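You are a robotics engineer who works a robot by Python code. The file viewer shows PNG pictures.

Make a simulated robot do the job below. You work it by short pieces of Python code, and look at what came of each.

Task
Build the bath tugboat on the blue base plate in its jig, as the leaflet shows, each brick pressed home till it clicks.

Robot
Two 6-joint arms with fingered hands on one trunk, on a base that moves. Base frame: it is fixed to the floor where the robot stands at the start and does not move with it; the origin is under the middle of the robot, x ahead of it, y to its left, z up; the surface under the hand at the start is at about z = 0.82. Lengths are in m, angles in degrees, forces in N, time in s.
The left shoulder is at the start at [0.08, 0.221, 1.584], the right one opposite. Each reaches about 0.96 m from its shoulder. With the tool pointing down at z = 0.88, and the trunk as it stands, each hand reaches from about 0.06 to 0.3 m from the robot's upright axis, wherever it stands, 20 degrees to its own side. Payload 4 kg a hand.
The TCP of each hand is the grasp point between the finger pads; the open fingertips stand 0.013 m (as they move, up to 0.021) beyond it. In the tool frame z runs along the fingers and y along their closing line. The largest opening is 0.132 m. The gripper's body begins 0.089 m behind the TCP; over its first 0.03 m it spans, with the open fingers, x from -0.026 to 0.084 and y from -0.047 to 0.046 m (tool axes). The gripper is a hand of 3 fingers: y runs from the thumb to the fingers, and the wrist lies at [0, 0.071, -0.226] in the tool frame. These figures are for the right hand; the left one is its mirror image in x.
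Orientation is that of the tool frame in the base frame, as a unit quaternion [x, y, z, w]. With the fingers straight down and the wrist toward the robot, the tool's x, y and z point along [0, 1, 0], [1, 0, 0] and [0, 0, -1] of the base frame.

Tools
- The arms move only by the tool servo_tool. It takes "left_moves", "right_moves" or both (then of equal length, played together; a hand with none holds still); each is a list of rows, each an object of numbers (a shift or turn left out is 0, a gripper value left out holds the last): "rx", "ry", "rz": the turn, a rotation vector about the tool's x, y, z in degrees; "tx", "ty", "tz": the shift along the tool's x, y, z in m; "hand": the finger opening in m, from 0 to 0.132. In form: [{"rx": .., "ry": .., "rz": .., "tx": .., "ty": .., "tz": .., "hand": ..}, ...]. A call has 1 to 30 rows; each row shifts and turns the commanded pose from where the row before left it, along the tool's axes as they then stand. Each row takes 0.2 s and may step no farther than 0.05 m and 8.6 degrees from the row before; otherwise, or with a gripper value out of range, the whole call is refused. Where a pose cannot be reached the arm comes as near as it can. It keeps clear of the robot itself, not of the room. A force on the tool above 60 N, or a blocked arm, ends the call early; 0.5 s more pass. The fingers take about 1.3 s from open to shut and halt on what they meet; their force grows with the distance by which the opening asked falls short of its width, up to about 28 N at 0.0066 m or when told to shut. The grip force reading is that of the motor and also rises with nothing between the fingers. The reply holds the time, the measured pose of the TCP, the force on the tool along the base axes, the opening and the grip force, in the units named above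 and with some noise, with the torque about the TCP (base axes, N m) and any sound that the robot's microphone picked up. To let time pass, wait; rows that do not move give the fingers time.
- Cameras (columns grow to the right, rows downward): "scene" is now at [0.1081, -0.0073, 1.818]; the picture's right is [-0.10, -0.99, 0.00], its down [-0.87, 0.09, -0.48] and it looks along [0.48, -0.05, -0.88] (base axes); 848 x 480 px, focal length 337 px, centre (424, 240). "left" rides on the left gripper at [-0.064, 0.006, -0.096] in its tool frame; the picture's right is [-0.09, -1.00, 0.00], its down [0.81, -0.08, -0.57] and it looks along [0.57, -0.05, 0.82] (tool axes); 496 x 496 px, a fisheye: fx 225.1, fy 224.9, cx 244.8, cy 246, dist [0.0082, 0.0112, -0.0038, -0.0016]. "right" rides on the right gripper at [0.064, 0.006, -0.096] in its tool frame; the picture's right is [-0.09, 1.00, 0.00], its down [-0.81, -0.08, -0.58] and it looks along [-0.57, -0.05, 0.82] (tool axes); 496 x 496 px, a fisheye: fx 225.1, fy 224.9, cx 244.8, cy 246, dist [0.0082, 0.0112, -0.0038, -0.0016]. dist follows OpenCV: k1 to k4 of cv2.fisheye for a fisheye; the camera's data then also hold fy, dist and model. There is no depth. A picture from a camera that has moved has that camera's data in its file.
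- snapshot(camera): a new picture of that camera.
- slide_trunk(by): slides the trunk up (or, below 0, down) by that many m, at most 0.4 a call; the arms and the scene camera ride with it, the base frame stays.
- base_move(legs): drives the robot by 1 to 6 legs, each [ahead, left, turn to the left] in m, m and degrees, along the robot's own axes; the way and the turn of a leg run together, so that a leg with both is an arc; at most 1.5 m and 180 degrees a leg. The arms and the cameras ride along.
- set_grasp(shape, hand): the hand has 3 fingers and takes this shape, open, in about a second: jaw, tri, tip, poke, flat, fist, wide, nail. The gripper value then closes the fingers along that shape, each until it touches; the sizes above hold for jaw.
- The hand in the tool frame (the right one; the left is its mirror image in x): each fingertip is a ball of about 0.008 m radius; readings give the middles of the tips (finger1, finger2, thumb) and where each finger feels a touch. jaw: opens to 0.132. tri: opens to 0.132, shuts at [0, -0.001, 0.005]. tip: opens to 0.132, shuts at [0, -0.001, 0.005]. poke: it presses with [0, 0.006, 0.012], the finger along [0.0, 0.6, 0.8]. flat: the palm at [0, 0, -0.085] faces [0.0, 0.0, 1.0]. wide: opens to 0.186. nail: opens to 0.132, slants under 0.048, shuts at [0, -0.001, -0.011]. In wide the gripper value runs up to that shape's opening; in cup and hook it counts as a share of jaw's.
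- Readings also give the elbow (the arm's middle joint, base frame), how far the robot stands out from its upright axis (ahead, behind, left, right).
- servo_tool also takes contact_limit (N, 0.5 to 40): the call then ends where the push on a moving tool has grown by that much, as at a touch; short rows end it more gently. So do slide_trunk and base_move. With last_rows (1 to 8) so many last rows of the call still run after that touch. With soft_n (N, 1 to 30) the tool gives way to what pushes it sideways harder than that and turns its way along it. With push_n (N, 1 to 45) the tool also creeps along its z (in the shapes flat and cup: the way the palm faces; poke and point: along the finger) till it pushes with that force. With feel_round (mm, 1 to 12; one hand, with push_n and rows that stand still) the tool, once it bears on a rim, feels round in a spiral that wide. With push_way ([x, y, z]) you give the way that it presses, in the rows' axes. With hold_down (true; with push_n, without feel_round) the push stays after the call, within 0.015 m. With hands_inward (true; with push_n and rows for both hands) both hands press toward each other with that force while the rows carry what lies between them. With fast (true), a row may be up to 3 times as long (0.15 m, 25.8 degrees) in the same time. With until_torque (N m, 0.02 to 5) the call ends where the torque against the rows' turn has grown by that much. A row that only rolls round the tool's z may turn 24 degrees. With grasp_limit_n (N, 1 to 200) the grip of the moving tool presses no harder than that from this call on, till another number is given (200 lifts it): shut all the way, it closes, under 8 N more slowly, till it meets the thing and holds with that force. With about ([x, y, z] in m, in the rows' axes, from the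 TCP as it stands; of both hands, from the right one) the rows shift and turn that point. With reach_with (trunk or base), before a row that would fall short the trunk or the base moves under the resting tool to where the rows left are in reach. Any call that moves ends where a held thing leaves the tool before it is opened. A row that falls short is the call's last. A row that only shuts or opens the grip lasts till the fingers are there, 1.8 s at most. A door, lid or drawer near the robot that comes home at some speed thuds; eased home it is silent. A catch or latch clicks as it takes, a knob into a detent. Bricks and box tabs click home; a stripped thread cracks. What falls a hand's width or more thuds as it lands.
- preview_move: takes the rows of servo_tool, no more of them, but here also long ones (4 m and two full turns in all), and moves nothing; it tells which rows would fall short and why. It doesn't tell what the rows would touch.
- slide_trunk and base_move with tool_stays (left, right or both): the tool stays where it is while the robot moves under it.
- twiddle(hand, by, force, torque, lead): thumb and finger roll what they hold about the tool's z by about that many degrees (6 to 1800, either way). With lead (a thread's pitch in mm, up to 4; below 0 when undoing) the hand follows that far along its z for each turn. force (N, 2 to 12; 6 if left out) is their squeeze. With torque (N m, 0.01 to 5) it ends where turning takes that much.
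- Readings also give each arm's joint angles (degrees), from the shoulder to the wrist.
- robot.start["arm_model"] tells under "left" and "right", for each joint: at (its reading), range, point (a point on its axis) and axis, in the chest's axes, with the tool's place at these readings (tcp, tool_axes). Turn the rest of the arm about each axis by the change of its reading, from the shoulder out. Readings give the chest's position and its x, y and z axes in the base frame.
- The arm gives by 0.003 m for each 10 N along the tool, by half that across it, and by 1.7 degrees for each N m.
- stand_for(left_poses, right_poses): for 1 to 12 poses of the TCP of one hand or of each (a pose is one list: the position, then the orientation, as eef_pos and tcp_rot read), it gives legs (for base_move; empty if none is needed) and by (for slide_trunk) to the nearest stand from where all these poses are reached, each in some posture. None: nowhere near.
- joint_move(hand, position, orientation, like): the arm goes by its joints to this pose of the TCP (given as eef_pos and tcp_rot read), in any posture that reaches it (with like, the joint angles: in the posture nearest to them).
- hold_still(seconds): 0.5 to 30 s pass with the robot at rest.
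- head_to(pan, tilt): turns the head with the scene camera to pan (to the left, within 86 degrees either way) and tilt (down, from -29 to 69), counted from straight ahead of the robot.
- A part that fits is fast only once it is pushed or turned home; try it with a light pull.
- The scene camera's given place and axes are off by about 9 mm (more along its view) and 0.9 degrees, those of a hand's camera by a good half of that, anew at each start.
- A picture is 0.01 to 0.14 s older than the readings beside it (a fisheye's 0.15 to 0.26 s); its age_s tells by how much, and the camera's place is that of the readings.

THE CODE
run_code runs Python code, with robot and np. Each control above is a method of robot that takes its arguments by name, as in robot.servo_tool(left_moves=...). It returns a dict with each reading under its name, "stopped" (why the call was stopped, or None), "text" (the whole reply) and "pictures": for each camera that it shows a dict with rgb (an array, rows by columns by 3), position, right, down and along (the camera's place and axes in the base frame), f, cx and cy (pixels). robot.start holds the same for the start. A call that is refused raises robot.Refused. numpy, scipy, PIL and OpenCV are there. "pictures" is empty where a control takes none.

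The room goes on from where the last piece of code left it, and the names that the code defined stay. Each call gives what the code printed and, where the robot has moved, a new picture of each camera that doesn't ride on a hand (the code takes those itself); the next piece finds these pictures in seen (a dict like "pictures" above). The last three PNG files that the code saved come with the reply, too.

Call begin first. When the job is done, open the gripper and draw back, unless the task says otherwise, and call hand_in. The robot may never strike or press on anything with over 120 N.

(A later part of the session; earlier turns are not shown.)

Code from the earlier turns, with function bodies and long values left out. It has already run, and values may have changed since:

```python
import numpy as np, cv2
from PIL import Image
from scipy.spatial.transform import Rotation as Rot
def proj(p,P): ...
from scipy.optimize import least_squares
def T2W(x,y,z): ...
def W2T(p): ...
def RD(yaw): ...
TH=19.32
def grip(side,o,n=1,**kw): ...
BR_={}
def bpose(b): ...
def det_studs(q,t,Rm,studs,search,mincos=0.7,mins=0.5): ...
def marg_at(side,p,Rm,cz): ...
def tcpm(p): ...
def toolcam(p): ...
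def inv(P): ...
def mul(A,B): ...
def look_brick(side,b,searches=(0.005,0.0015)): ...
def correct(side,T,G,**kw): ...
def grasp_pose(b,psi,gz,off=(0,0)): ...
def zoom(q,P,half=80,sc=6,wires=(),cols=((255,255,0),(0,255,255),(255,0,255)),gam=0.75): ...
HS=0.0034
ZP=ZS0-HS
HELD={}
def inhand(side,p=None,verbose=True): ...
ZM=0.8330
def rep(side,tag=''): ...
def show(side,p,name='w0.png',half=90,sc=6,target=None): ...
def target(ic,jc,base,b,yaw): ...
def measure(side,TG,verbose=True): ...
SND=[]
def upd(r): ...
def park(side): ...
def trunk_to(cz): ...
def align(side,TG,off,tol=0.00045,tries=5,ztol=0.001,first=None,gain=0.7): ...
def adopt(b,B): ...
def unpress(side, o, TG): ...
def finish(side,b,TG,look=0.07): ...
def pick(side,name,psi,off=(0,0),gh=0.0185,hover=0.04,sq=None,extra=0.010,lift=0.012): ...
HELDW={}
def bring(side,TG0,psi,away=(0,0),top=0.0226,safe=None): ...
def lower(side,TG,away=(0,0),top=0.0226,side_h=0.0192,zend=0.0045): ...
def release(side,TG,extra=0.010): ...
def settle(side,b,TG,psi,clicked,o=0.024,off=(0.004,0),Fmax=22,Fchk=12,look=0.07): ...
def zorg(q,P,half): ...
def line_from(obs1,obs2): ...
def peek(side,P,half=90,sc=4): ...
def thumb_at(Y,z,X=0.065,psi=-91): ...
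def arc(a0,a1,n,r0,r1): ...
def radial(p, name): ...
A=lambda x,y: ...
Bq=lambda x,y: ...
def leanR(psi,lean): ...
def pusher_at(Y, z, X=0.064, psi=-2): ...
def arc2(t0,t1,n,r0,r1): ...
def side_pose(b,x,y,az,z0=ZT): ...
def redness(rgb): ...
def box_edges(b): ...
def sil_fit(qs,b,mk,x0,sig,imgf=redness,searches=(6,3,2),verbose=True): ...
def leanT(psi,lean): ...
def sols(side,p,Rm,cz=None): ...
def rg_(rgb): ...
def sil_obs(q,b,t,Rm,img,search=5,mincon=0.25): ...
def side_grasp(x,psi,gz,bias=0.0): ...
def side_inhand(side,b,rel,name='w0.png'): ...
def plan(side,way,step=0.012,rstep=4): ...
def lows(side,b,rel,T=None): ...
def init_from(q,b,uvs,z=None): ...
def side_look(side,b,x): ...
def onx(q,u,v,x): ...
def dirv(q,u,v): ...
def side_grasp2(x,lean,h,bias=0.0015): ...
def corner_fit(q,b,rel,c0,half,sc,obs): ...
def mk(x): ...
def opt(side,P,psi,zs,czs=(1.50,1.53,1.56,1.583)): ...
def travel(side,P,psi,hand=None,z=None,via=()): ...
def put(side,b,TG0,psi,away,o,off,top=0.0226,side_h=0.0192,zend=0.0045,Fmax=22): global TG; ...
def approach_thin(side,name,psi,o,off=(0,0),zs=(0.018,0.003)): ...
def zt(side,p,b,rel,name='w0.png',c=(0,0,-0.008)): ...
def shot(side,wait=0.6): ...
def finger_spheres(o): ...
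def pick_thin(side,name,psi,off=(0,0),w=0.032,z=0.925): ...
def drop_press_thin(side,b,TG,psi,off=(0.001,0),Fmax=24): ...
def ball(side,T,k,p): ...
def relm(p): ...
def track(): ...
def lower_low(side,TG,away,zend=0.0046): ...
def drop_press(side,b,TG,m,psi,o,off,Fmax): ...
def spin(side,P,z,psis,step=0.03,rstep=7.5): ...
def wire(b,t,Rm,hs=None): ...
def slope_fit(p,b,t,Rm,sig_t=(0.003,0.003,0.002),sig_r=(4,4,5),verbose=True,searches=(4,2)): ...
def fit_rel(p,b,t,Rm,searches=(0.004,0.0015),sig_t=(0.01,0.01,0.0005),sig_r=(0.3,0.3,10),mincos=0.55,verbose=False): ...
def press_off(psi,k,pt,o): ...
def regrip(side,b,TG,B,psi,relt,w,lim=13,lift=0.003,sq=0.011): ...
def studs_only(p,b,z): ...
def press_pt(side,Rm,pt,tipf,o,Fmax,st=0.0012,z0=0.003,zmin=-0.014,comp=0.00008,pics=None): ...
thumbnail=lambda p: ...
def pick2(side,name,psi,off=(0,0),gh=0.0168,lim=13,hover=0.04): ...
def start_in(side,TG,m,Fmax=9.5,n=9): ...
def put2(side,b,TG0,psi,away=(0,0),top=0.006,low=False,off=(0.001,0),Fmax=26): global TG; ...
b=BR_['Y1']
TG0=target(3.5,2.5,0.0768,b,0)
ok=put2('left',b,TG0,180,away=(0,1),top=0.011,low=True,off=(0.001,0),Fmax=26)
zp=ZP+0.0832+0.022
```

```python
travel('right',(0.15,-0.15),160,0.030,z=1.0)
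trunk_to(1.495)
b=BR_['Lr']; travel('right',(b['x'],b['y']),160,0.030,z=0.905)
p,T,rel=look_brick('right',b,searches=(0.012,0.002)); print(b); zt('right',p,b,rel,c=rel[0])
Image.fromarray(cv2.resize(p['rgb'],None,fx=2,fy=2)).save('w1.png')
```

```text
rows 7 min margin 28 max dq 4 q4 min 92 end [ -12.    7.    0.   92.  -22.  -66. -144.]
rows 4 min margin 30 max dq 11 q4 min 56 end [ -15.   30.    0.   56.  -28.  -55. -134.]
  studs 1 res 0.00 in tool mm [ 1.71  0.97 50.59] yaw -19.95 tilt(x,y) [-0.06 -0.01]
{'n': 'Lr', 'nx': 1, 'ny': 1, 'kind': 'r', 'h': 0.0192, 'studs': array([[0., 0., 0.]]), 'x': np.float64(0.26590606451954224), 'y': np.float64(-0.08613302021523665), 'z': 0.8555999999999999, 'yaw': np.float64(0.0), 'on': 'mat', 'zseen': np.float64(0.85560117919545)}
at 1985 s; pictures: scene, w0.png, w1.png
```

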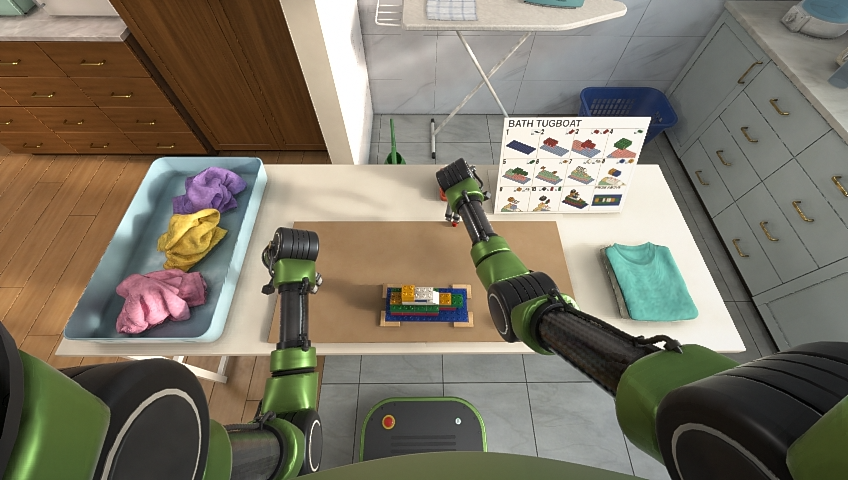

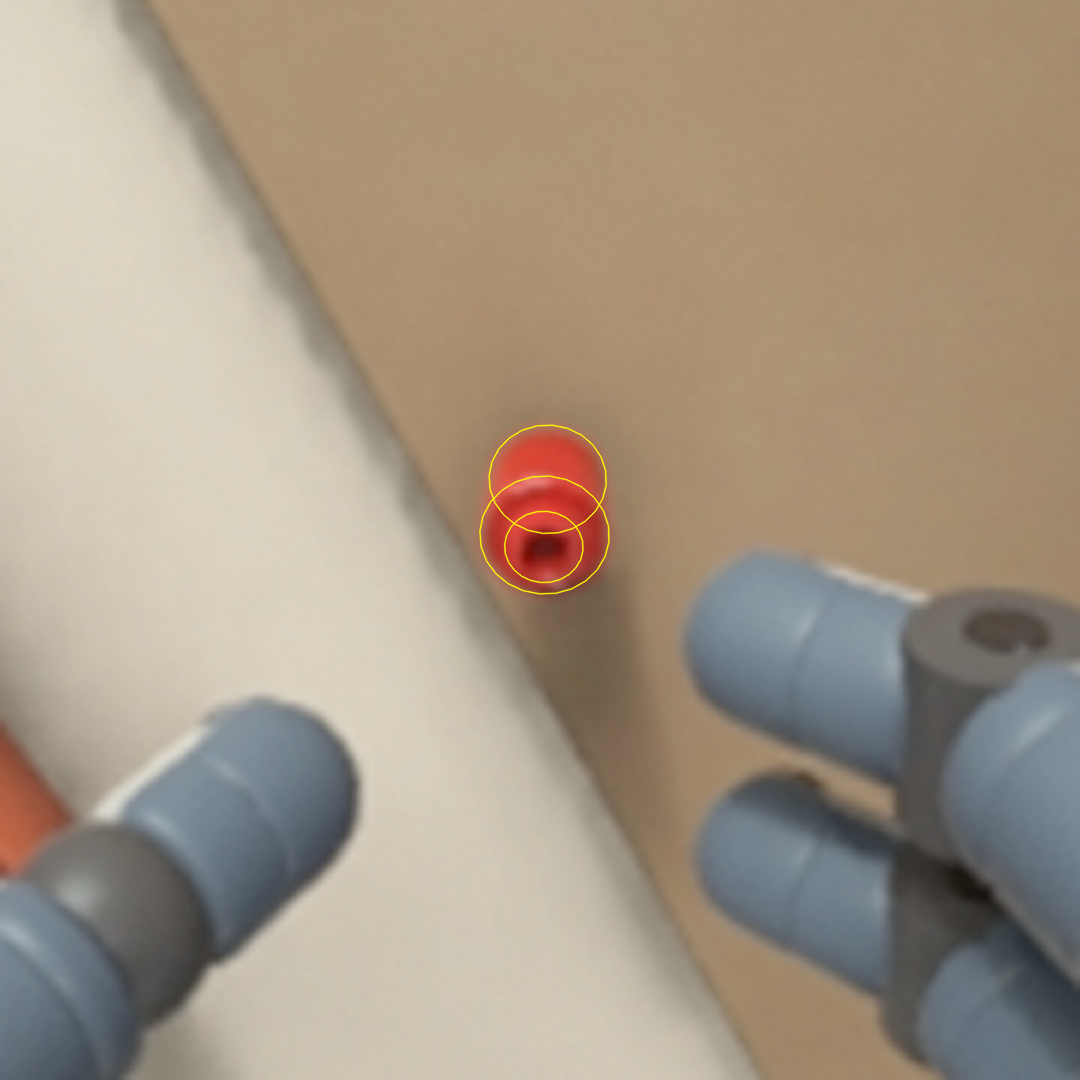

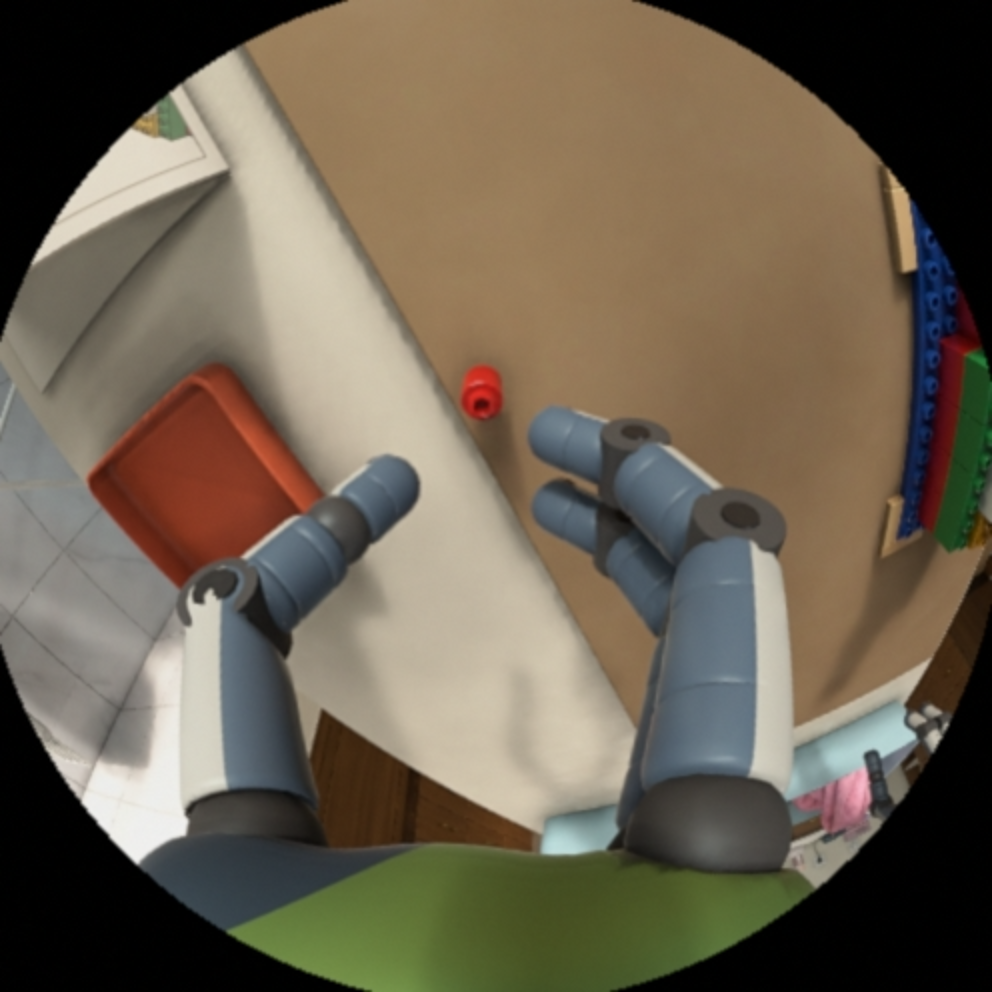

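```python
from scipy.ndimage import map_coordinates
def colimg(rgb,col):
    a=rgb.astype(np.float32); k=0 if col=='r' else 1; o=np.maximum(a[...,1-k],a[...,2])
    return (a[...,k]-o)/(a[...,k]+12)
RP=dict(R=0.0079,H=0.0192)
def rnd_pts(q,t,Rm,R,H):
    """outline points of a round piece (t = stud top by the code's convention); returns local pts and local outward neighbours"""
    c=Rm.T@(q['position']-t); a0=np.arctan2(c[1],c[0]); al=np.arccos(R/np.hypot(c[0],c[1])); P=[]
    cir=lambda a,z:(R*np.cos(a),R*np.sin(a),z)
    zb=-HS-H; zt_=-HS
    for a in np.linspace(-al,al,17): P.append((*cir(a0+a,zb),*cir(a0+a+0.02,zb),0))
    for s in(-1,1):
        for z in np.linspace(zb+0.001,zt_-0.001,7): P.append((*cir(a0+s*al,z),*cir(a0+s*al,z+0.0003),1))
    for a in np.linspace(al,2*np.pi-al,23):
        if abs(a-np.pi)>0.7: P.append((*cir(a0+a,zt_),*cir(a0+a+0.02,zt_),2))
    return np.array(P)
def rnd_obs(q,t,Rm,img,se,R,H,mincon=0.18):
    P=rnd_pts(q,t,Rm,R,H); u=proj(q,t+P[:,:3]@Rm.T); u2=proj(q,t+P[:,3:6]@Rm.T); cc=proj(q,t+Rm@[0,0,-HS-H/2])
    tg=u2-u; tg/=np.linalg.norm(tg,axis=1)[:,None]; n=np.c_[tg[:,1],-tg[:,0]]; n*=np.sign(((u-cc)*n).sum(1))[:,None]; O=[]
    s=np.arange(-se-3,se+3.01,0.25)
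    for k in range(len(P)):
        pr=np.mean([map_coordinates(img,(u[k]+s[:,None]*n[k]+d*tg[k])[:,::-1].T,order=1) for d in(-0.7,0,0.7)],0)
        g=pr[:-8]-pr[8:]; sg=s[4:-4]; w=np.abs(sg)<=se; j=np.argmax(np.where(w,g,-9))
        if g[j]<mincon*0.5: continue
        i=j+4; hi=pr[max(0,i-10):max(1,i-6)].mean(); lo=pr[min(len(pr)-1,i+7):i+11].mean()
        if hi-lo<mincon: continue
        mid=(hi+lo)/2; seg=np.arange(max(0,i-6),min(len(pr)-1,i+6)); cr=[m for m in seg if pr[m]>=mid>pr[m+1]]
        if not cr: continue
        m=cr[0]; sx=s[m]+0.25*(pr[m]-mid)/(pr[m]-pr[m+1]); O.append((*P[k,:3],*(u[k]+sx*n[k]),*n[k],P[k,6]))
    return np.array(O).reshape(-1,8)
def rnd_fit(p,b,t0,R0,sig_t=(0.003,0.003,0.0003),sig_r=3,free=False,ses=(4,2,1.5),verbose=True):
    q=toolcam(p); img=colimg(q['rgb'],b['n'][1]); par=RP.get(b['n'],RP); R,H=par['R'],par['H']; x=np.zeros(7)
    def mk(x): return t0+x[:3],R0@Rot.from_rotvec([x[3],x[4],0]).as_matrix(),R+x[5],H+x[6]
    sig=np.r_[sig_t,np.radians([sig_r,sig_r]),[0.001,0.002] if free else [1e-6,1e-6]]
    for se in ses:
        t,Rm,r_,h_=mk(x); O=rnd_obs(q,t,Rm,img,se,r_,h_); D=det_studs(q,t,Rm,b['studs'],se*0.0006,0.5,0.4)
        def f(x):
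            t,Rm,r2,h2=mk(x); L=O[:,:3].copy(); L[:,:2]*=r2/r_; L[:,2]=(L[:,2]+HS)*h2/h_-HS
            r=((proj(q,t+L@Rm.T)-O[:,3:5])*O[:,5:7]).sum(1)/0.3
            d=((proj(q,t+D[:,:3]@Rm.T)-D[:,3:5]-par.get('ho',0))/(0.2 if not free else 5)).ravel() if len(D) else []
            return np.r_[r,d,x/sig]
        s=least_squares(f,x,loss='cauchy',f_scale=2,x_scale=sig); x=s.x
    t,Rm,r_,h_=mk(x); r=np.abs(s.fun[:len(O)])*0.3; p['rO']=O; p['ho']=proj(q,t)-D[0,3:5] if len(D) else None
    ax=Rm[:,2]; bot=t+ax*(-HS-b['h'])
    if verbose: print('  rnd n',[int((O[:,7]==k).sum()) for k in range(3)],len(D),'res %.2f'%np.median(r),'top',(t*1000).round(2),'bot',(bot*1000).round(2),'lean(x,y) deg',np.degrees(ax[:2]).round(1),('R %.2f H %.2f ho %s'%(r_*1000,h_*1000,p['ho'])) if free else '')
    p['rpar']=(r_,h_); return t,Rm,len(O),np.median(r)
def rshow(p,b,rel,name='w0.png',half=50,sc=10,extra=()):
    q=toolcam(p); c0=rel[0]+rel[1]@[0,0,-0.012]; im=zoom(q,c0,half,sc,[wire(b,*rel)]+list(extra)); c=proj(q,c0); x0=int(np.clip(c[0]-half,0,496-2*half)); y0=int(np.clip(c[1]-half,0,496-2*half))
    for o in p.get('rO',[]): cv2.circle(im,tuple(int(v) for v in((o[3:5]-[x0,y0]+0.5)*sc-0.5)),2,(0,0,255),-1)
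    Image.fromarray(im).save(name)
def Gr(b,psi,gz,oy=-0.0027): return grasp_pose(b,psi,gz,(0,oy))
r_=rnd_fit(p,b,*rel,sig_r=0.1,free=True); pR0=p
correct('right',T,Gr(b,160,ZM+0.040),step=0.01); grip('right',0.024,2)
p,T,rel=look_brick('right',b); r_=rnd_fit(p,b,*rel,sig_r=0.1,free=True); pR1=p
correct('right',T,Gr(b,160,ZM+0.0195),step=0.005,contact_limit=3)
p,T,rel=look_brick('right',b); r_=rnd_fit(p,b,*rel,sig_r=0.1,free=True); pR2=p; rshow(p,b,r_[:2]); print(p['tips']*1000)
```

```text
rnd n [17, 14, 14] 1 res 0.09 top [ 1.45  0.99 50.59] bot [ 1.48  0.97 73.19] lean(x,y) deg [-0.1  0.1] R 7.65 H 18.95 ho [0.0571844  0.32257333]
  studs 1 res 0.00 in tool mm [-1.02  0.9  16.77] yaw -19.91 tilt(x,y) [-0.04  0.11]
  rnd n [17, 14, 14] 1 res 0.11 top [-1.08  1.   16.77] bot [-1.06  0.91 39.37] lean(x,y) deg [-0.   0.2] R 7.72 H 19.53 ho [0.16864829 0.07387827]
  studs 1 res 0.00 in tool mm [-1.27  3.41 -3.91] yaw -19.88 tilt(x,y) [-0.05  0.13]
  rnd n [17, 14, 14] 1 res 0.16 top [-1.17  3.63 -3.91] bot [-1.29  3.17 18.68] lean(x,y) deg [0.3 1.2] R 7.80 H 19.62 ho [ 0.40871611 -0.17724576]
[[ 12.   20.1   4.9]
 [-12.2  20.4   5.3]
 [ -0.2 -21.1   3.8]]
at 1990 s; pictures: scene, w0.png
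```

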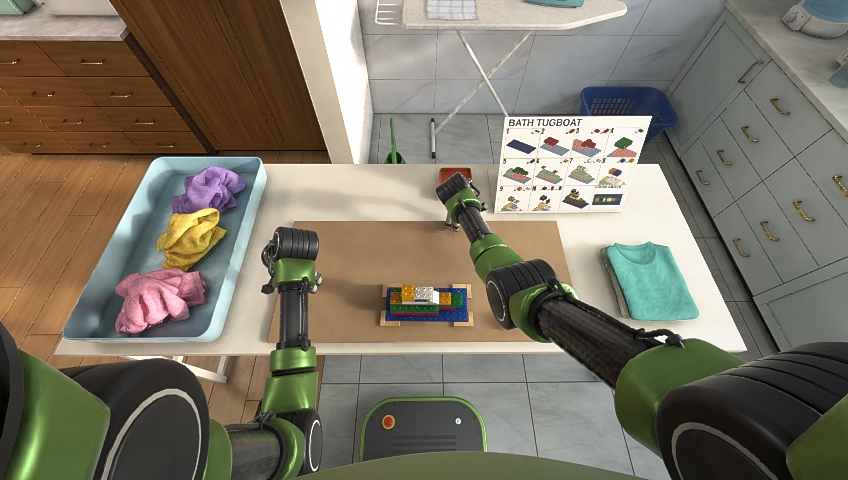

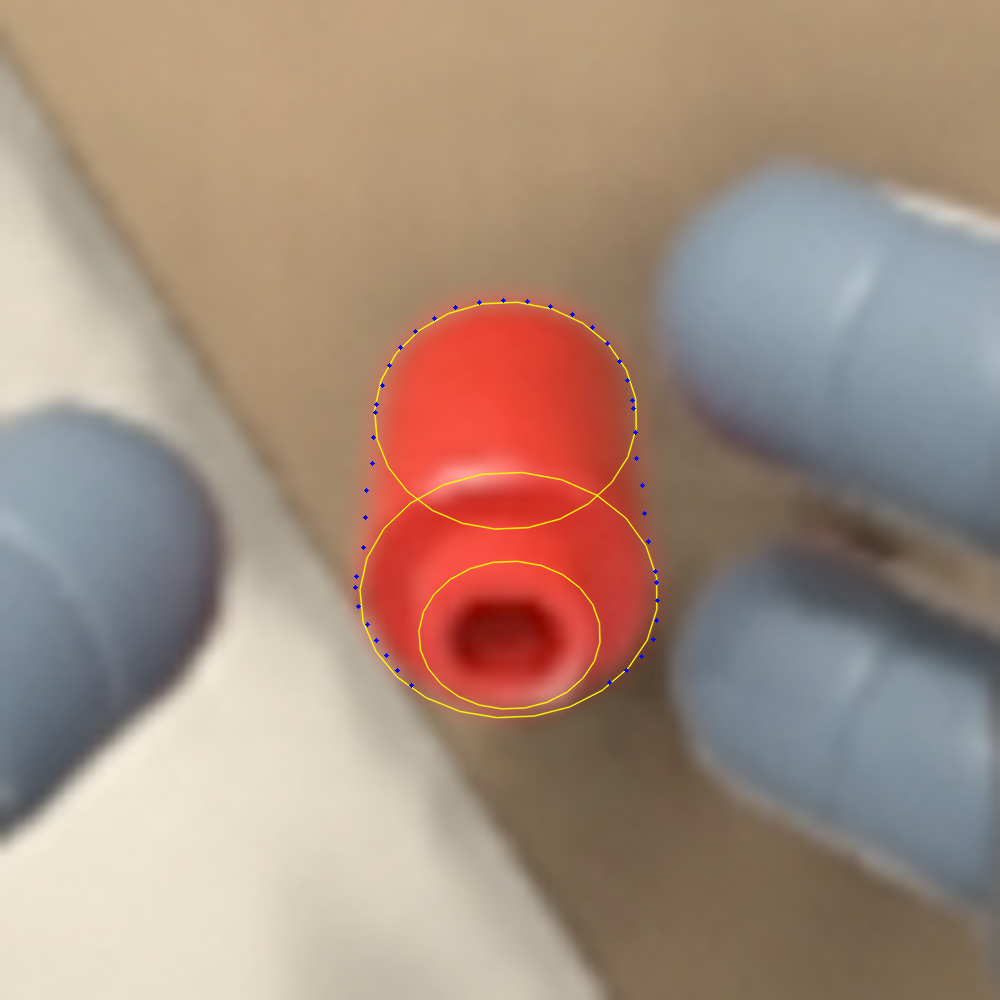

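```python
RP['Lr']=dict(R=0.0078,H=0.0196)
def rlook(side,b):
    p=shot(side); T=tcpm(p); r0=mul(inv(T),bpose(b)); t,Rm,n,res=rnd_fit(p,b,*r0,sig_r=0.3)
    w=W2T(mul(T,(t,Rm))[0]); b['x'],b['y']=w[:2]; b['zseen']=w[2]; return p,T,(t,Rm)
def rcentre(side,b,psi,gz,oy=-0.0027,tol=0.0004,tries=5):
    for k in range(tries):
        p,T,rel=rlook(side,b); G=Gr(b,psi,gz,oy); e=mul(inv(T),G)
        if np.abs(e[0][:2]).max()<tol and abs(e[0][2])<0.0007 and np.degrees(Rot.from_matrix(e[1]).magnitude())<0.8 or k==tries-1: break
        G=(T[0]+(G[0]-T[0])*0.75,G[1]); correct(side,T,G)
    print('  err',(e[0]*1000).round(2)); return p,T,rel
p,T,rel=rcentre('right',b,160,ZM+0.0195)
grip('right',0.017,2); p,T,rel=rcentre('right',b,160,ZM+0.0195); rshow(p,b,rel); print(p['tips']*1000)
```

```text
rnd n [17, 14, 14] 1 res 0.15 top [-0.7   3.67 -3.78] bot [-0.79  3.27 18.82] lean(x,y) deg [0.2 1. ] 
  rnd n [17, 14, 14] 1 res 0.15 top [-0.72  3.64 -3.83] bot [-0.78  3.28 18.77] lean(x,y) deg [0.1 0.9] 
  rnd n [17, 14, 14] 1 res 0.13 top [-0.21  2.61 -2.97] bot [-0.38  2.26 19.62] lean(x,y) deg [0.4 0.9] 
  err [-0.23 -0.1  -0.26]
  rnd n [17, 14, 14] 1 res 0.17 top [ 0.26  2.75 -3.25] bot [ 0.06  2.32 19.35] lean(x,y) deg [0.5 1.1] 
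  err [ 0.24  0.04 -0.15]
[[ 11.9  15.9   5.3]
 [-12.3  16.3   5.2]
 [ -0.1 -18.6   4.1]]
at 1995 s; pictures: scene, w0.png
```

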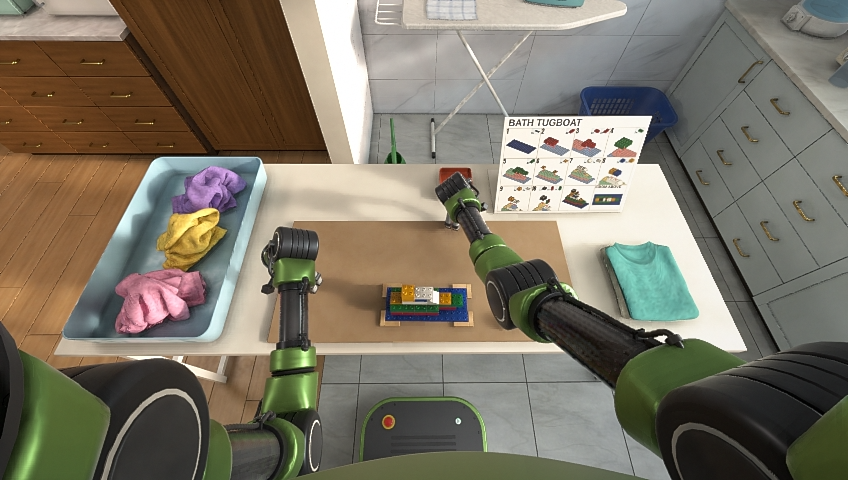

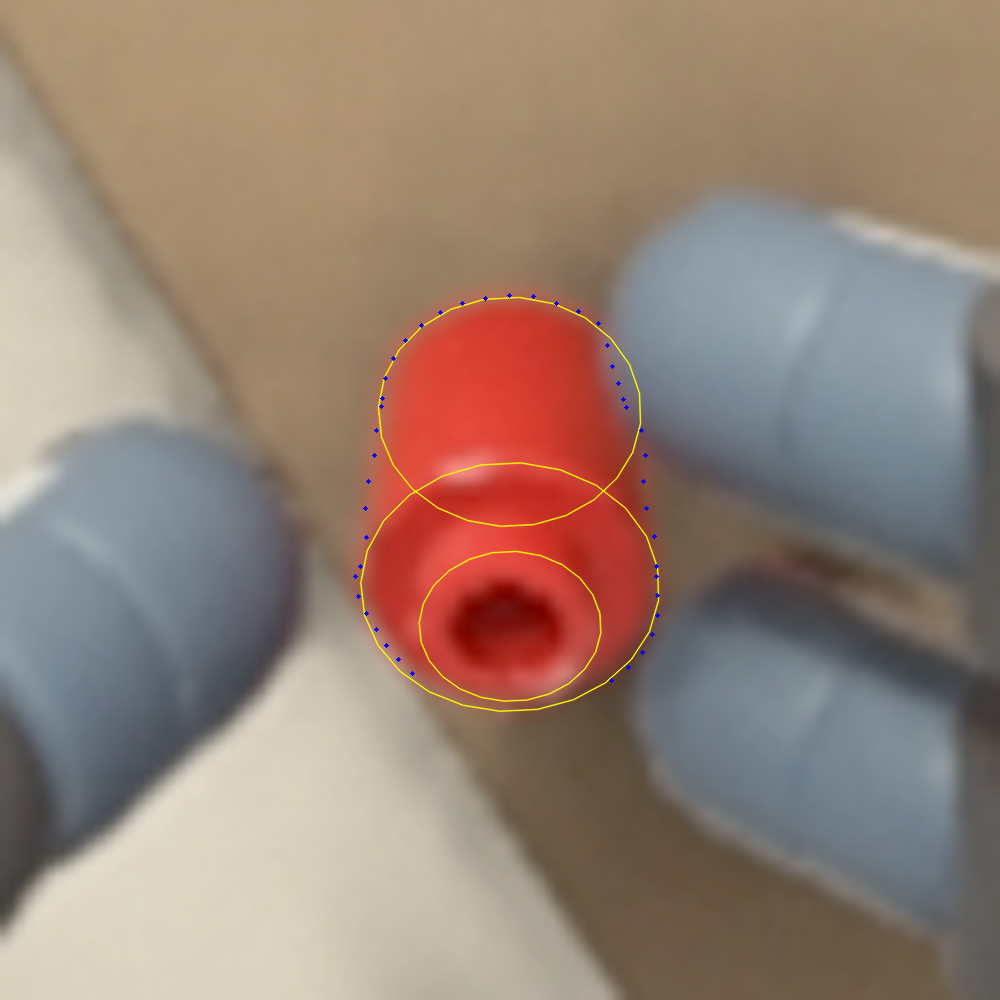

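```python
_rnd_obs0=rnd_obs
TIPS=[None]
def rnd_obs(q,t,Rm,img,se,R,H,mincon=0.18):
    O=_rnd_obs0(q,t,Rm,img,se,R,H,mincon)
    if TIPS[0] is None or not len(O): return O
    P=t+O[:,:3]@Rm.T; c=q['position']; keep=np.ones(len(O),bool)
    for tp in TIPS[0]:
        for s in (0,0.006,0.012):
            C=tp+s*np.array([0,np.sign(tp[1])*0.7,-0.7]); u=P-c; L=np.linalg.norm(u,axis=1); u=u/L[:,None]; al=u@(C-c)
            d=np.linalg.norm(C-c-al[:,None]*u,axis=1); keep&=~((d<0.0100)&(al<L+0.002))
    return O[keep]
_rnd_fit0=rnd_fit
def rnd_fit(p,b,*a,**k):
    TIPS[0]=p['tips']; return _rnd_fit0(p,b,*a,**k)
rel=rnd_fit(p,b,*rel,sig_r=0.3)[:2]; pR3=p
r=upd(robot.servo_tool(right_moves=[dict(hand=0.001),{},{}],grasp_limit_n=6)); print(r['stopped']); rep('right','closed')
p=shot('right'); rel2=rnd_fit(p,b,*rel,sig_r=4)[:2]; rshow(p,b,rel2)
```

```text
rnd n [10, 10, 14] 1 res 0.11 top [ 0.39  2.78 -3.38] bot [ 0.14  2.4  19.21] lean(x,y) deg [0.6 1. ] 
None
closed z 0.8521 F [ 0.13 -0.11  0.36] open 0.0046 grip 6.0 tips [[12.6, 12.3, 4.8], [-11.9, 12.1, 6.1], [-0.5, -11.0, 4.4]] touch [[0.0067, 0.0081, 0.0052], [-0.0062, 0.0085, 0.0048], [0.0004, -0.0044, 0.0049]]
  rnd n [8, 3, 14] 1 res 0.18 top [ 0.08  4.84 -3.28] bot [ 0.14  2.76 19.22] lean(x,y) deg [-0.1  5.3]
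at 1998 s; pictures: scene, w0.png
```

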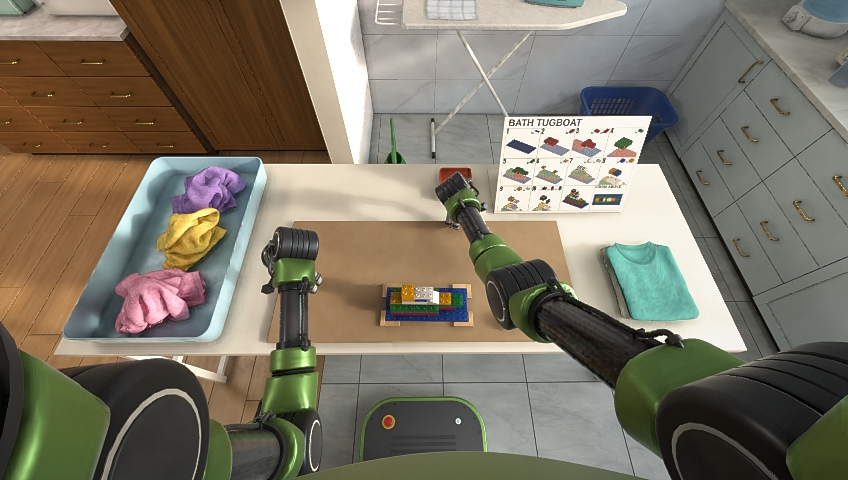

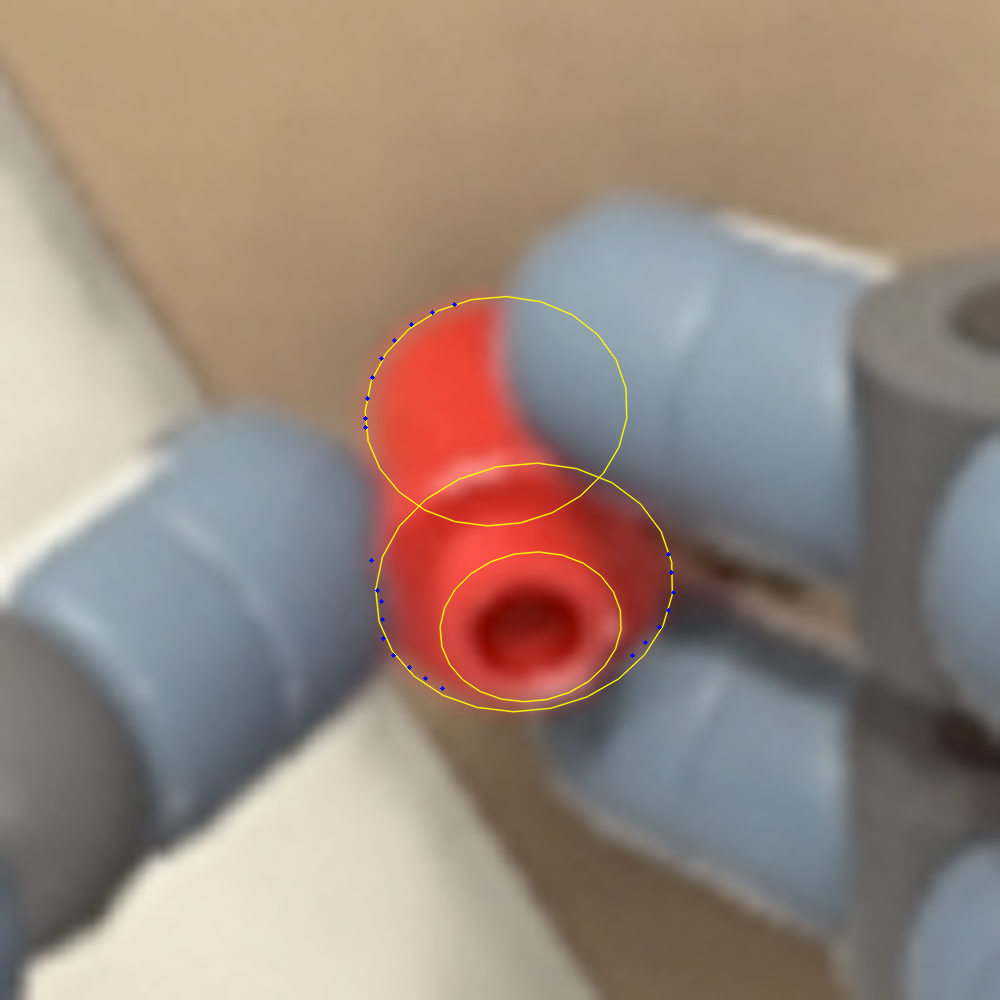

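```python
r=upd(robot.servo_tool(right_moves=[dict(tz=-0.003),dict(tz=-0.004),dict(tz=-0.005)])); print(r['stopped']); rep('right','lifted')
rel=rel2
for k in range(3):
    p=shot('right',1.0); rel=rnd_fit(p,b,*rel,sig_r=4)[:2]
rshow(p,b,rel); rep('right','after')
```

```text
None
lifted z 0.8657 F [-0.18 -0.24  0.1 ] open 0.0046 grip 6.1 tips [[12.6, 12.3, 4.8], [-11.9, 12.1, 6.1], [-0.5, -11.0, 4.4]] touch [[0.0064, 0.0079, 0.0052], [-0.0062, 0.0081, 0.004], [-0.0002, -0.004, 0.0045]]
  rnd n [6, 5, 13] 1 res 0.27 top [-0.22  3.88 -2.98] bot [ 0.25  3.13 19.61] lean(x,y) deg [-1.2  1.9] 
  rnd n [6, 4, 14] 1 res 0.29 top [-0.49  3.92 -2.58] bot [ 0.14  3.15 19.99] lean(x,y) deg [-1.6  2. ] 
  rnd n [6, 4, 13] 1 res 0.22 top [-0.71  3.93 -2.36] bot [-0.04  3.12 20.22] lean(x,y) deg [-1.7  2.1] 
after z 0.8657 F [-0.2  -0.12 -0.32] open 0.0047 grip 5.6 tips [[12.1, 11.1, 5.1], [-12.0, 10.5, 5.2], [-0.5, -11.0, 4.4]] touch [[0.0062, 0.0075, 0.0047], [-0.005, 0.0071, 0.0048], [0.0004, -0.0039, 0.0044]]
at 2004 s; pictures: scene, w0.png
```

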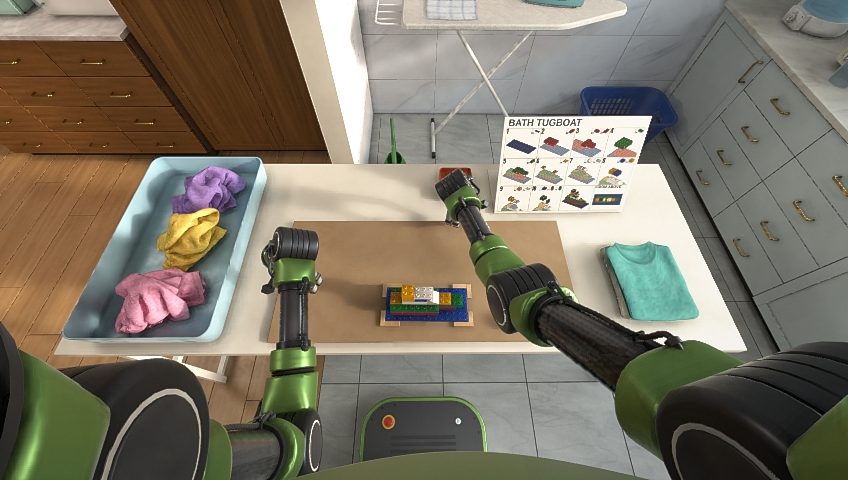

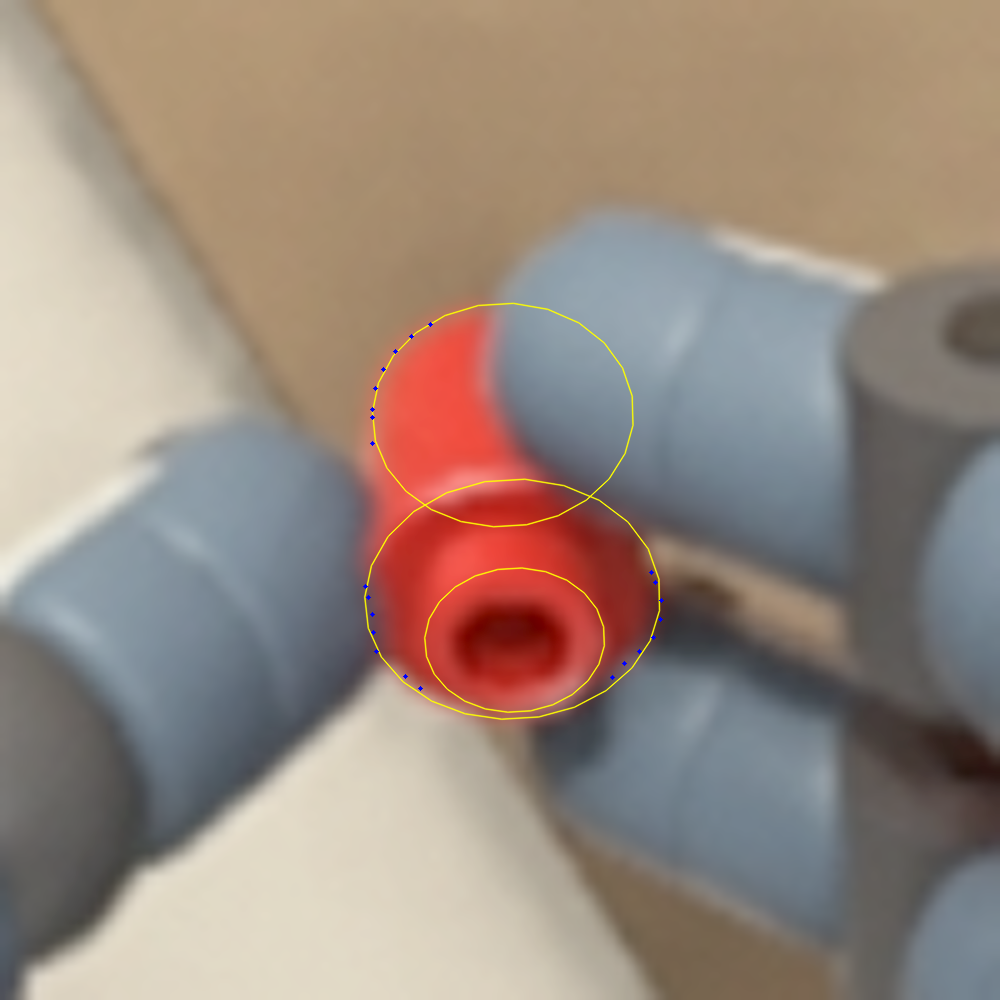

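```python
relP=(np.array([0.0,0.0039,-0.0032]),rel[1]); ims=[]
for k in range(3):
    p=shot('right',1.5); r_=rnd_fit(p,b,*relP,sig_t=(0.003,0.003,0.0001),sig_r=4)[:2]; ims.append(p); print(proj(toolcam(p),r_[0])-p['ho'])
rshow(p,b,r_)
```

```text
rnd n [6, 4, 14] 1 res 0.33 top [ 0.08  4.03 -3.18] bot [ 0.3   3.14 19.41] lean(x,y) deg [-0.6  2.2] 
[243.60035316 246.84130545]
  rnd n [6, 5, 14] 1 res 0.27 top [-0.02  3.98 -3.17] bot [ 0.43  3.19 19.41] lean(x,y) deg [-1.1  2. ] 
[243.58598774 246.86184674]
  rnd n [6, 5, 14] 1 res 0.27 top [-0.05  3.98 -3.17] bot [ 0.44  3.24 19.41] lean(x,y) deg [-1.2  1.9] 
[243.61626949 246.88731757]
at 2009 s; pictures: scene, w0.png
```

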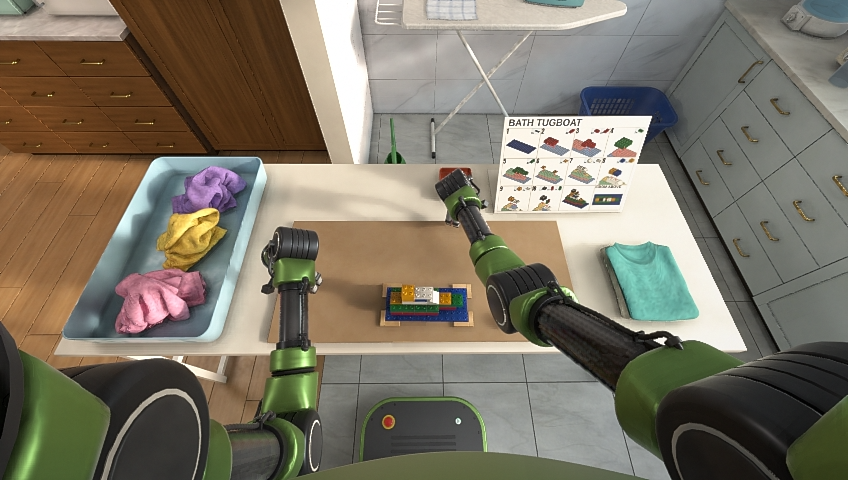

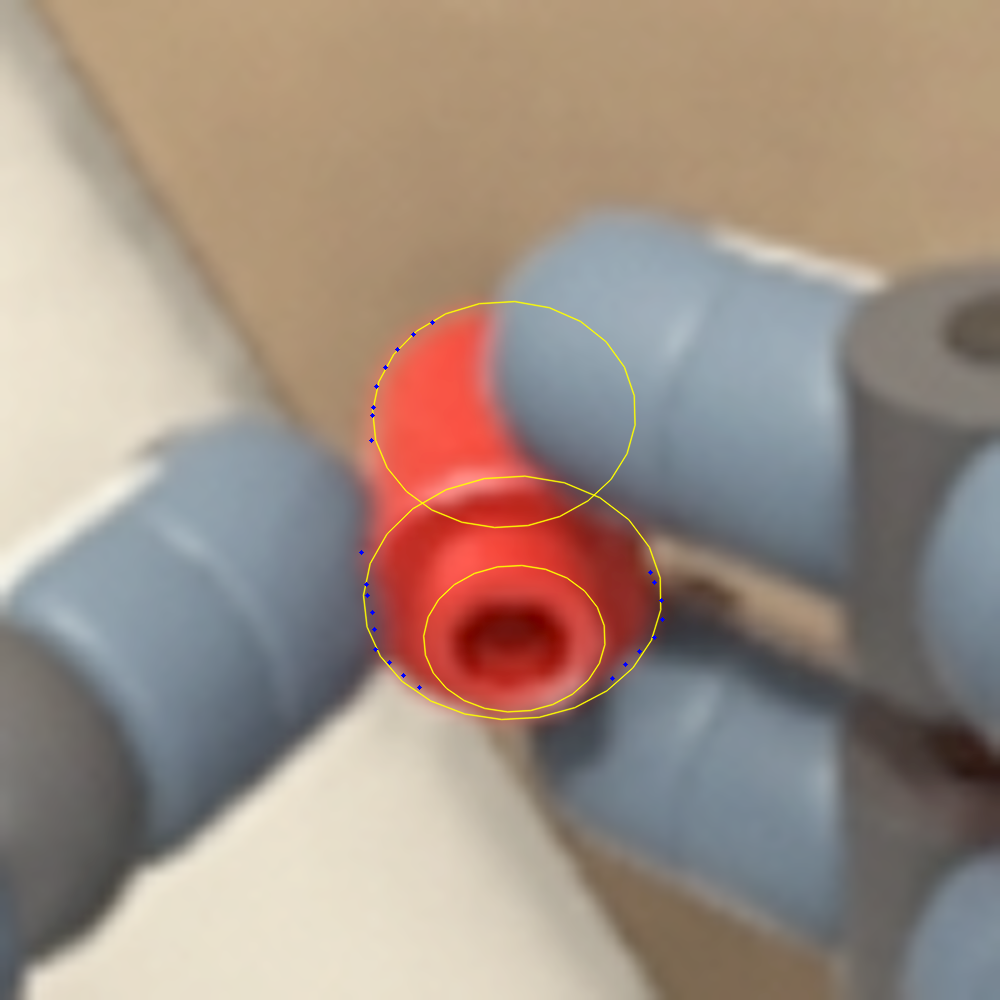

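```python
RZ={'Lr':-0.0032}
_inhand0=inhand
def inhand(side,p=None,verbose=True):
    b,(t,Rm)=HELD[side]
    if b['kind']!='r': return _inhand0(side,p,verbose)
    p=shot(side) if p is None else p
    t2,R2,n,res=rnd_fit(p,b,np.array([t[0],t[1],RZ[b['n']]]),Rm,sig_t=(0.002,0.002,0.00005),sig_r=2,verbose=verbose,ses=(3,2,1.5))
    p['rn']=n; HELD[side]=(b,(t2,R2)); return p
HELD['right']=(b,r_); HELDW['right']=0.008; b['on']='hand'
def rtarget(side,ic,jc,psi):
    b,rel=HELD[side]; R_=RD(psi)@rel[1]; return target(ic,jc,0.0832,b,np.degrees(np.arctan2(R_[1,0],R_[0,0]))-TH)
travel('right',(0.18,-0.09),170,z=0.90)
trunk_to(1.575)
p=inhand('right')
TG0=rtarget('right',6,3,180)
TG=bring('right',TG0,180,(0,0),0.017)
m=measure('right',TG); print(HELD['right'][1][1][:,2]); show('right',m[0],'w1.png',target=TG,half=80,sc=6)
```

```text
rows 4 min margin 25 max dq 10 q4 min 48 end [ -16.   13.    0.   81.  -20.  -59. -147.]
  rnd n [6, 4, 13] 1 res 0.19 top [ 0.3   4.43 -3.19] bot [ 0.41  3.23 19.38] lean(x,y) deg [-0.3  3. ] 
  bottom err mm [ 0.86 -0.58 28.87] rot [ 0.5  -4.01 -0.24] | n 31 rel [-0.4  4.4 -3.2] F [0.33, -0.08, 0.15] grip 5.7
[ 0.00600528  0.11755571 -0.99304813]
at 2015 s; pictures: scene, w1.png
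```

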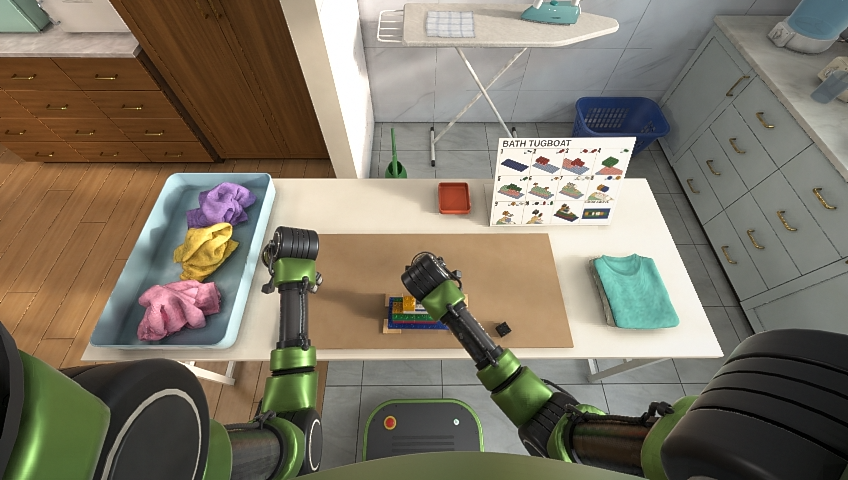

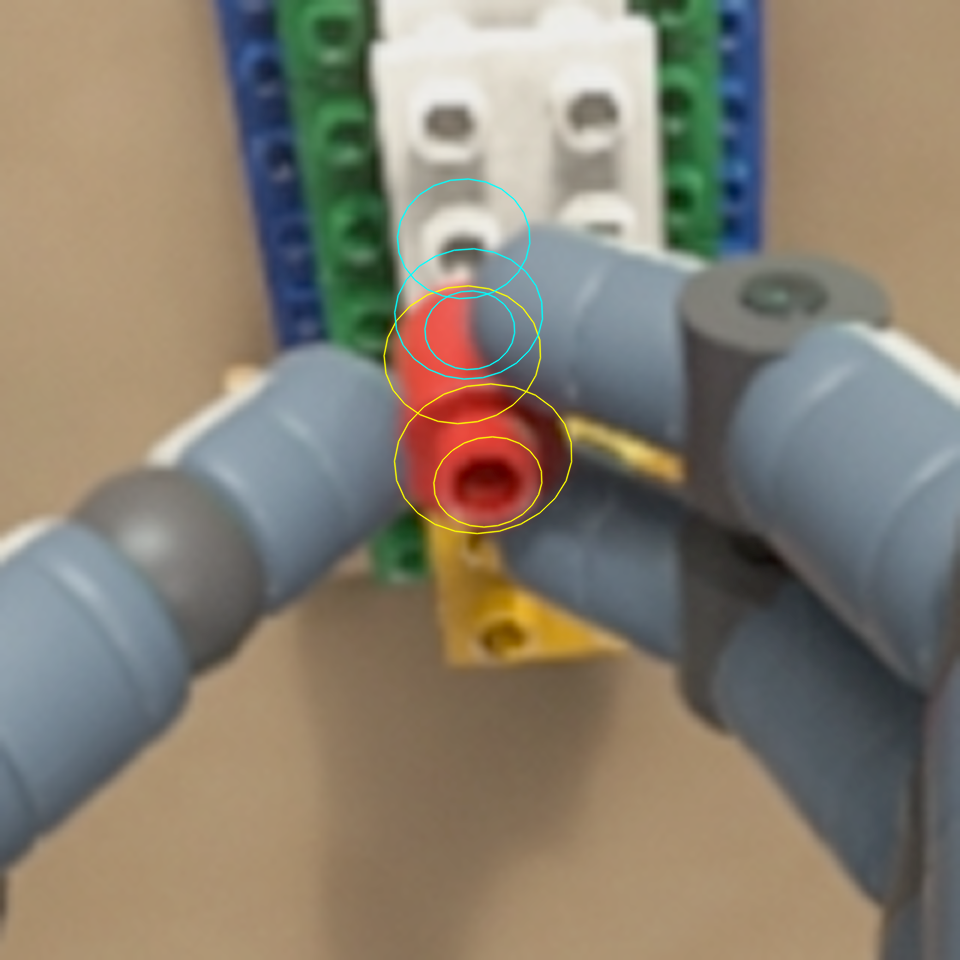

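```python
_colimg0=colimg
def colimg(rgb,col): return np.clip(_colimg0(rgb,col),0.03,1)
HELD['right']=(b,r_)
p=inhand('right',m[0]); p=inhand('right',m[0]); rshow(p,b,HELD['right'][1])
m=measure('right',TG); print(HELD['right'][1][1][:,2])
```

```text
rnd n [7, 3, 14] 1 res 0.38 top [-0.22  4.26 -3.19] bot [-0.19  2.5  19.34] lean(x,y) deg [-0.1  4.5] 
  rnd n [7, 3, 14] 1 res 0.36 top [-0.16  4.27 -3.19] bot [-0.25  2.46 19.34] lean(x,y) deg [0.2 4.6] 
  bottom err mm [ 0.24 -0.76 28.72] rot [ 1.4  -1.95 -0.18] | n 30 rel [ 0.2  4.3 -3.2] F [-0.32, 0.08, -0.41] grip 6.8
[ 0.02189466  0.08193469 -0.99639718]
at 2016 s; pictures: scene, w0.png
```

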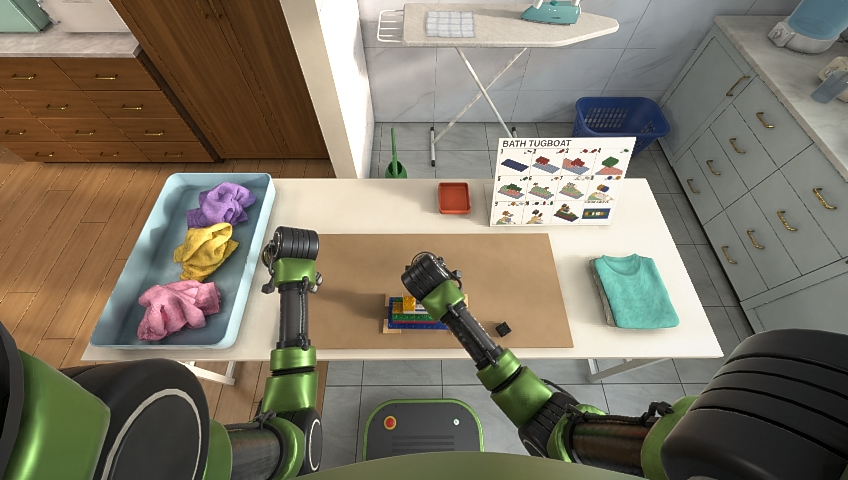

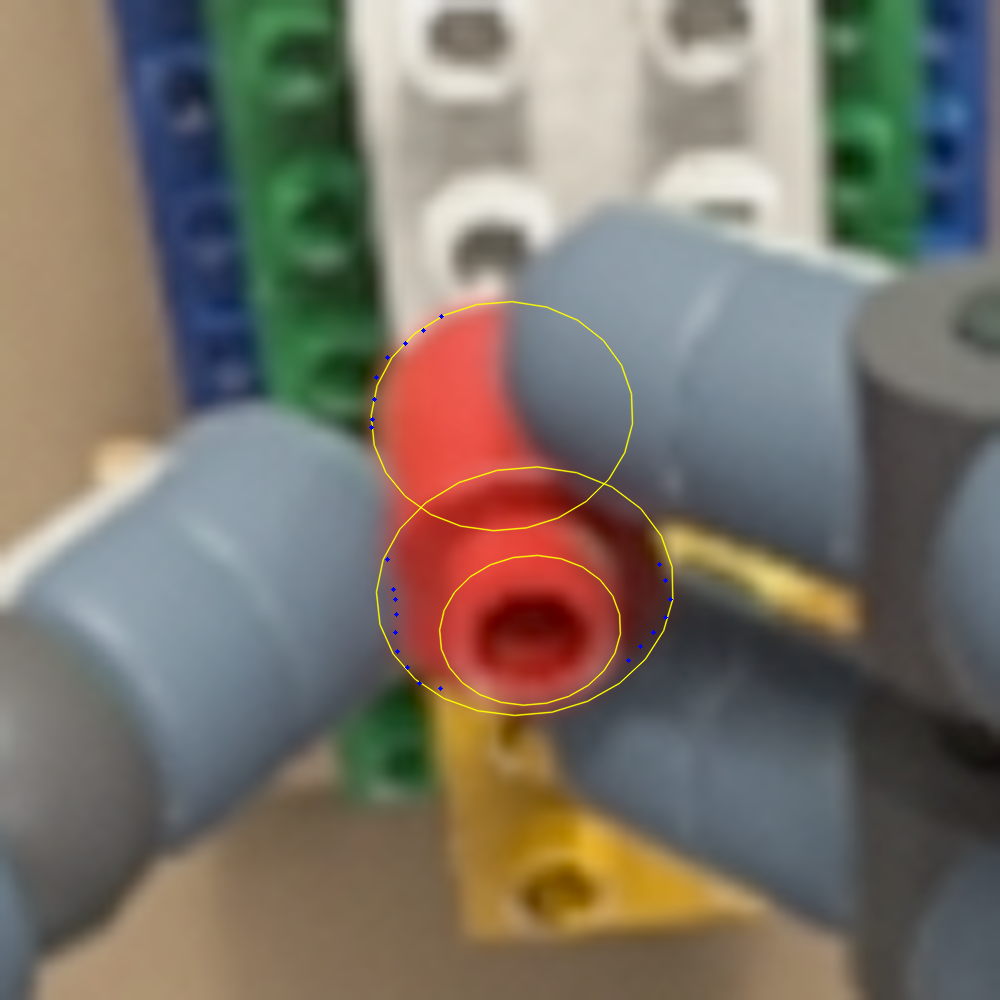

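```python
m=align('right',TG,(0,0,0.016),tol=0.0007,tries=3,first=m)
m=align('right',TG,(0,0,0.009),tol=0.0005,tries=4,first=m)
print(np.degrees(HELD['right'][1][1][:2,2])); rshow(m[0],b,HELD['right'][1],extra=[wire(b,*mul(inv(m[0]['loc']),TG))])
```

```text
bottom err mm [-0.66  0.47 15.43] rot [ 1.9  -0.35 -0.17] | n 33 rel [ 0.6  4.3 -3.2] F [0.1, 0.23, 0.38] grip 5.7
  bottom err mm [-1.36 -0.55 15.29] rot [-2.69  1.85 -0.16] | n 33 rel [-0.3  3.9 -3.2] F [-0.19, 0.06, -0.08] grip 5.8
  bottom err mm [ 1.15  0.73 16.06] rot [ 1.4  -1.31 -0.16] | n 33 rel [ 0.5  4.  -3.2] F [-0.42, -0.27, 0.1] grip 5.9
  bottom err mm [ 1.36 -0.41  8.07] rot [-0.25 -1.46 -0.15] | n 32 rel [ 0.2  4.  -3.2] F [-0.15, -0.03, -0.37] grip 6.2
  bottom err mm [ 0.3  -0.04  8.6 ] rot [-1.32  0.67 -0.15] | n 31 rel [-0.2  3.9 -3.2] F [0.2, -0.33, 0.12] grip 6.0
  bottom err mm [0.25 0.38 9.36] rot [-0.02  0.7  -0.16] | n 34 rel [-0.3  3.8 -3.2] F [-0.11, -0.11, 0.01] grip 5.4
[0.51560515 3.58228253]
at 2026 s; pictures: scene, w0.png
```

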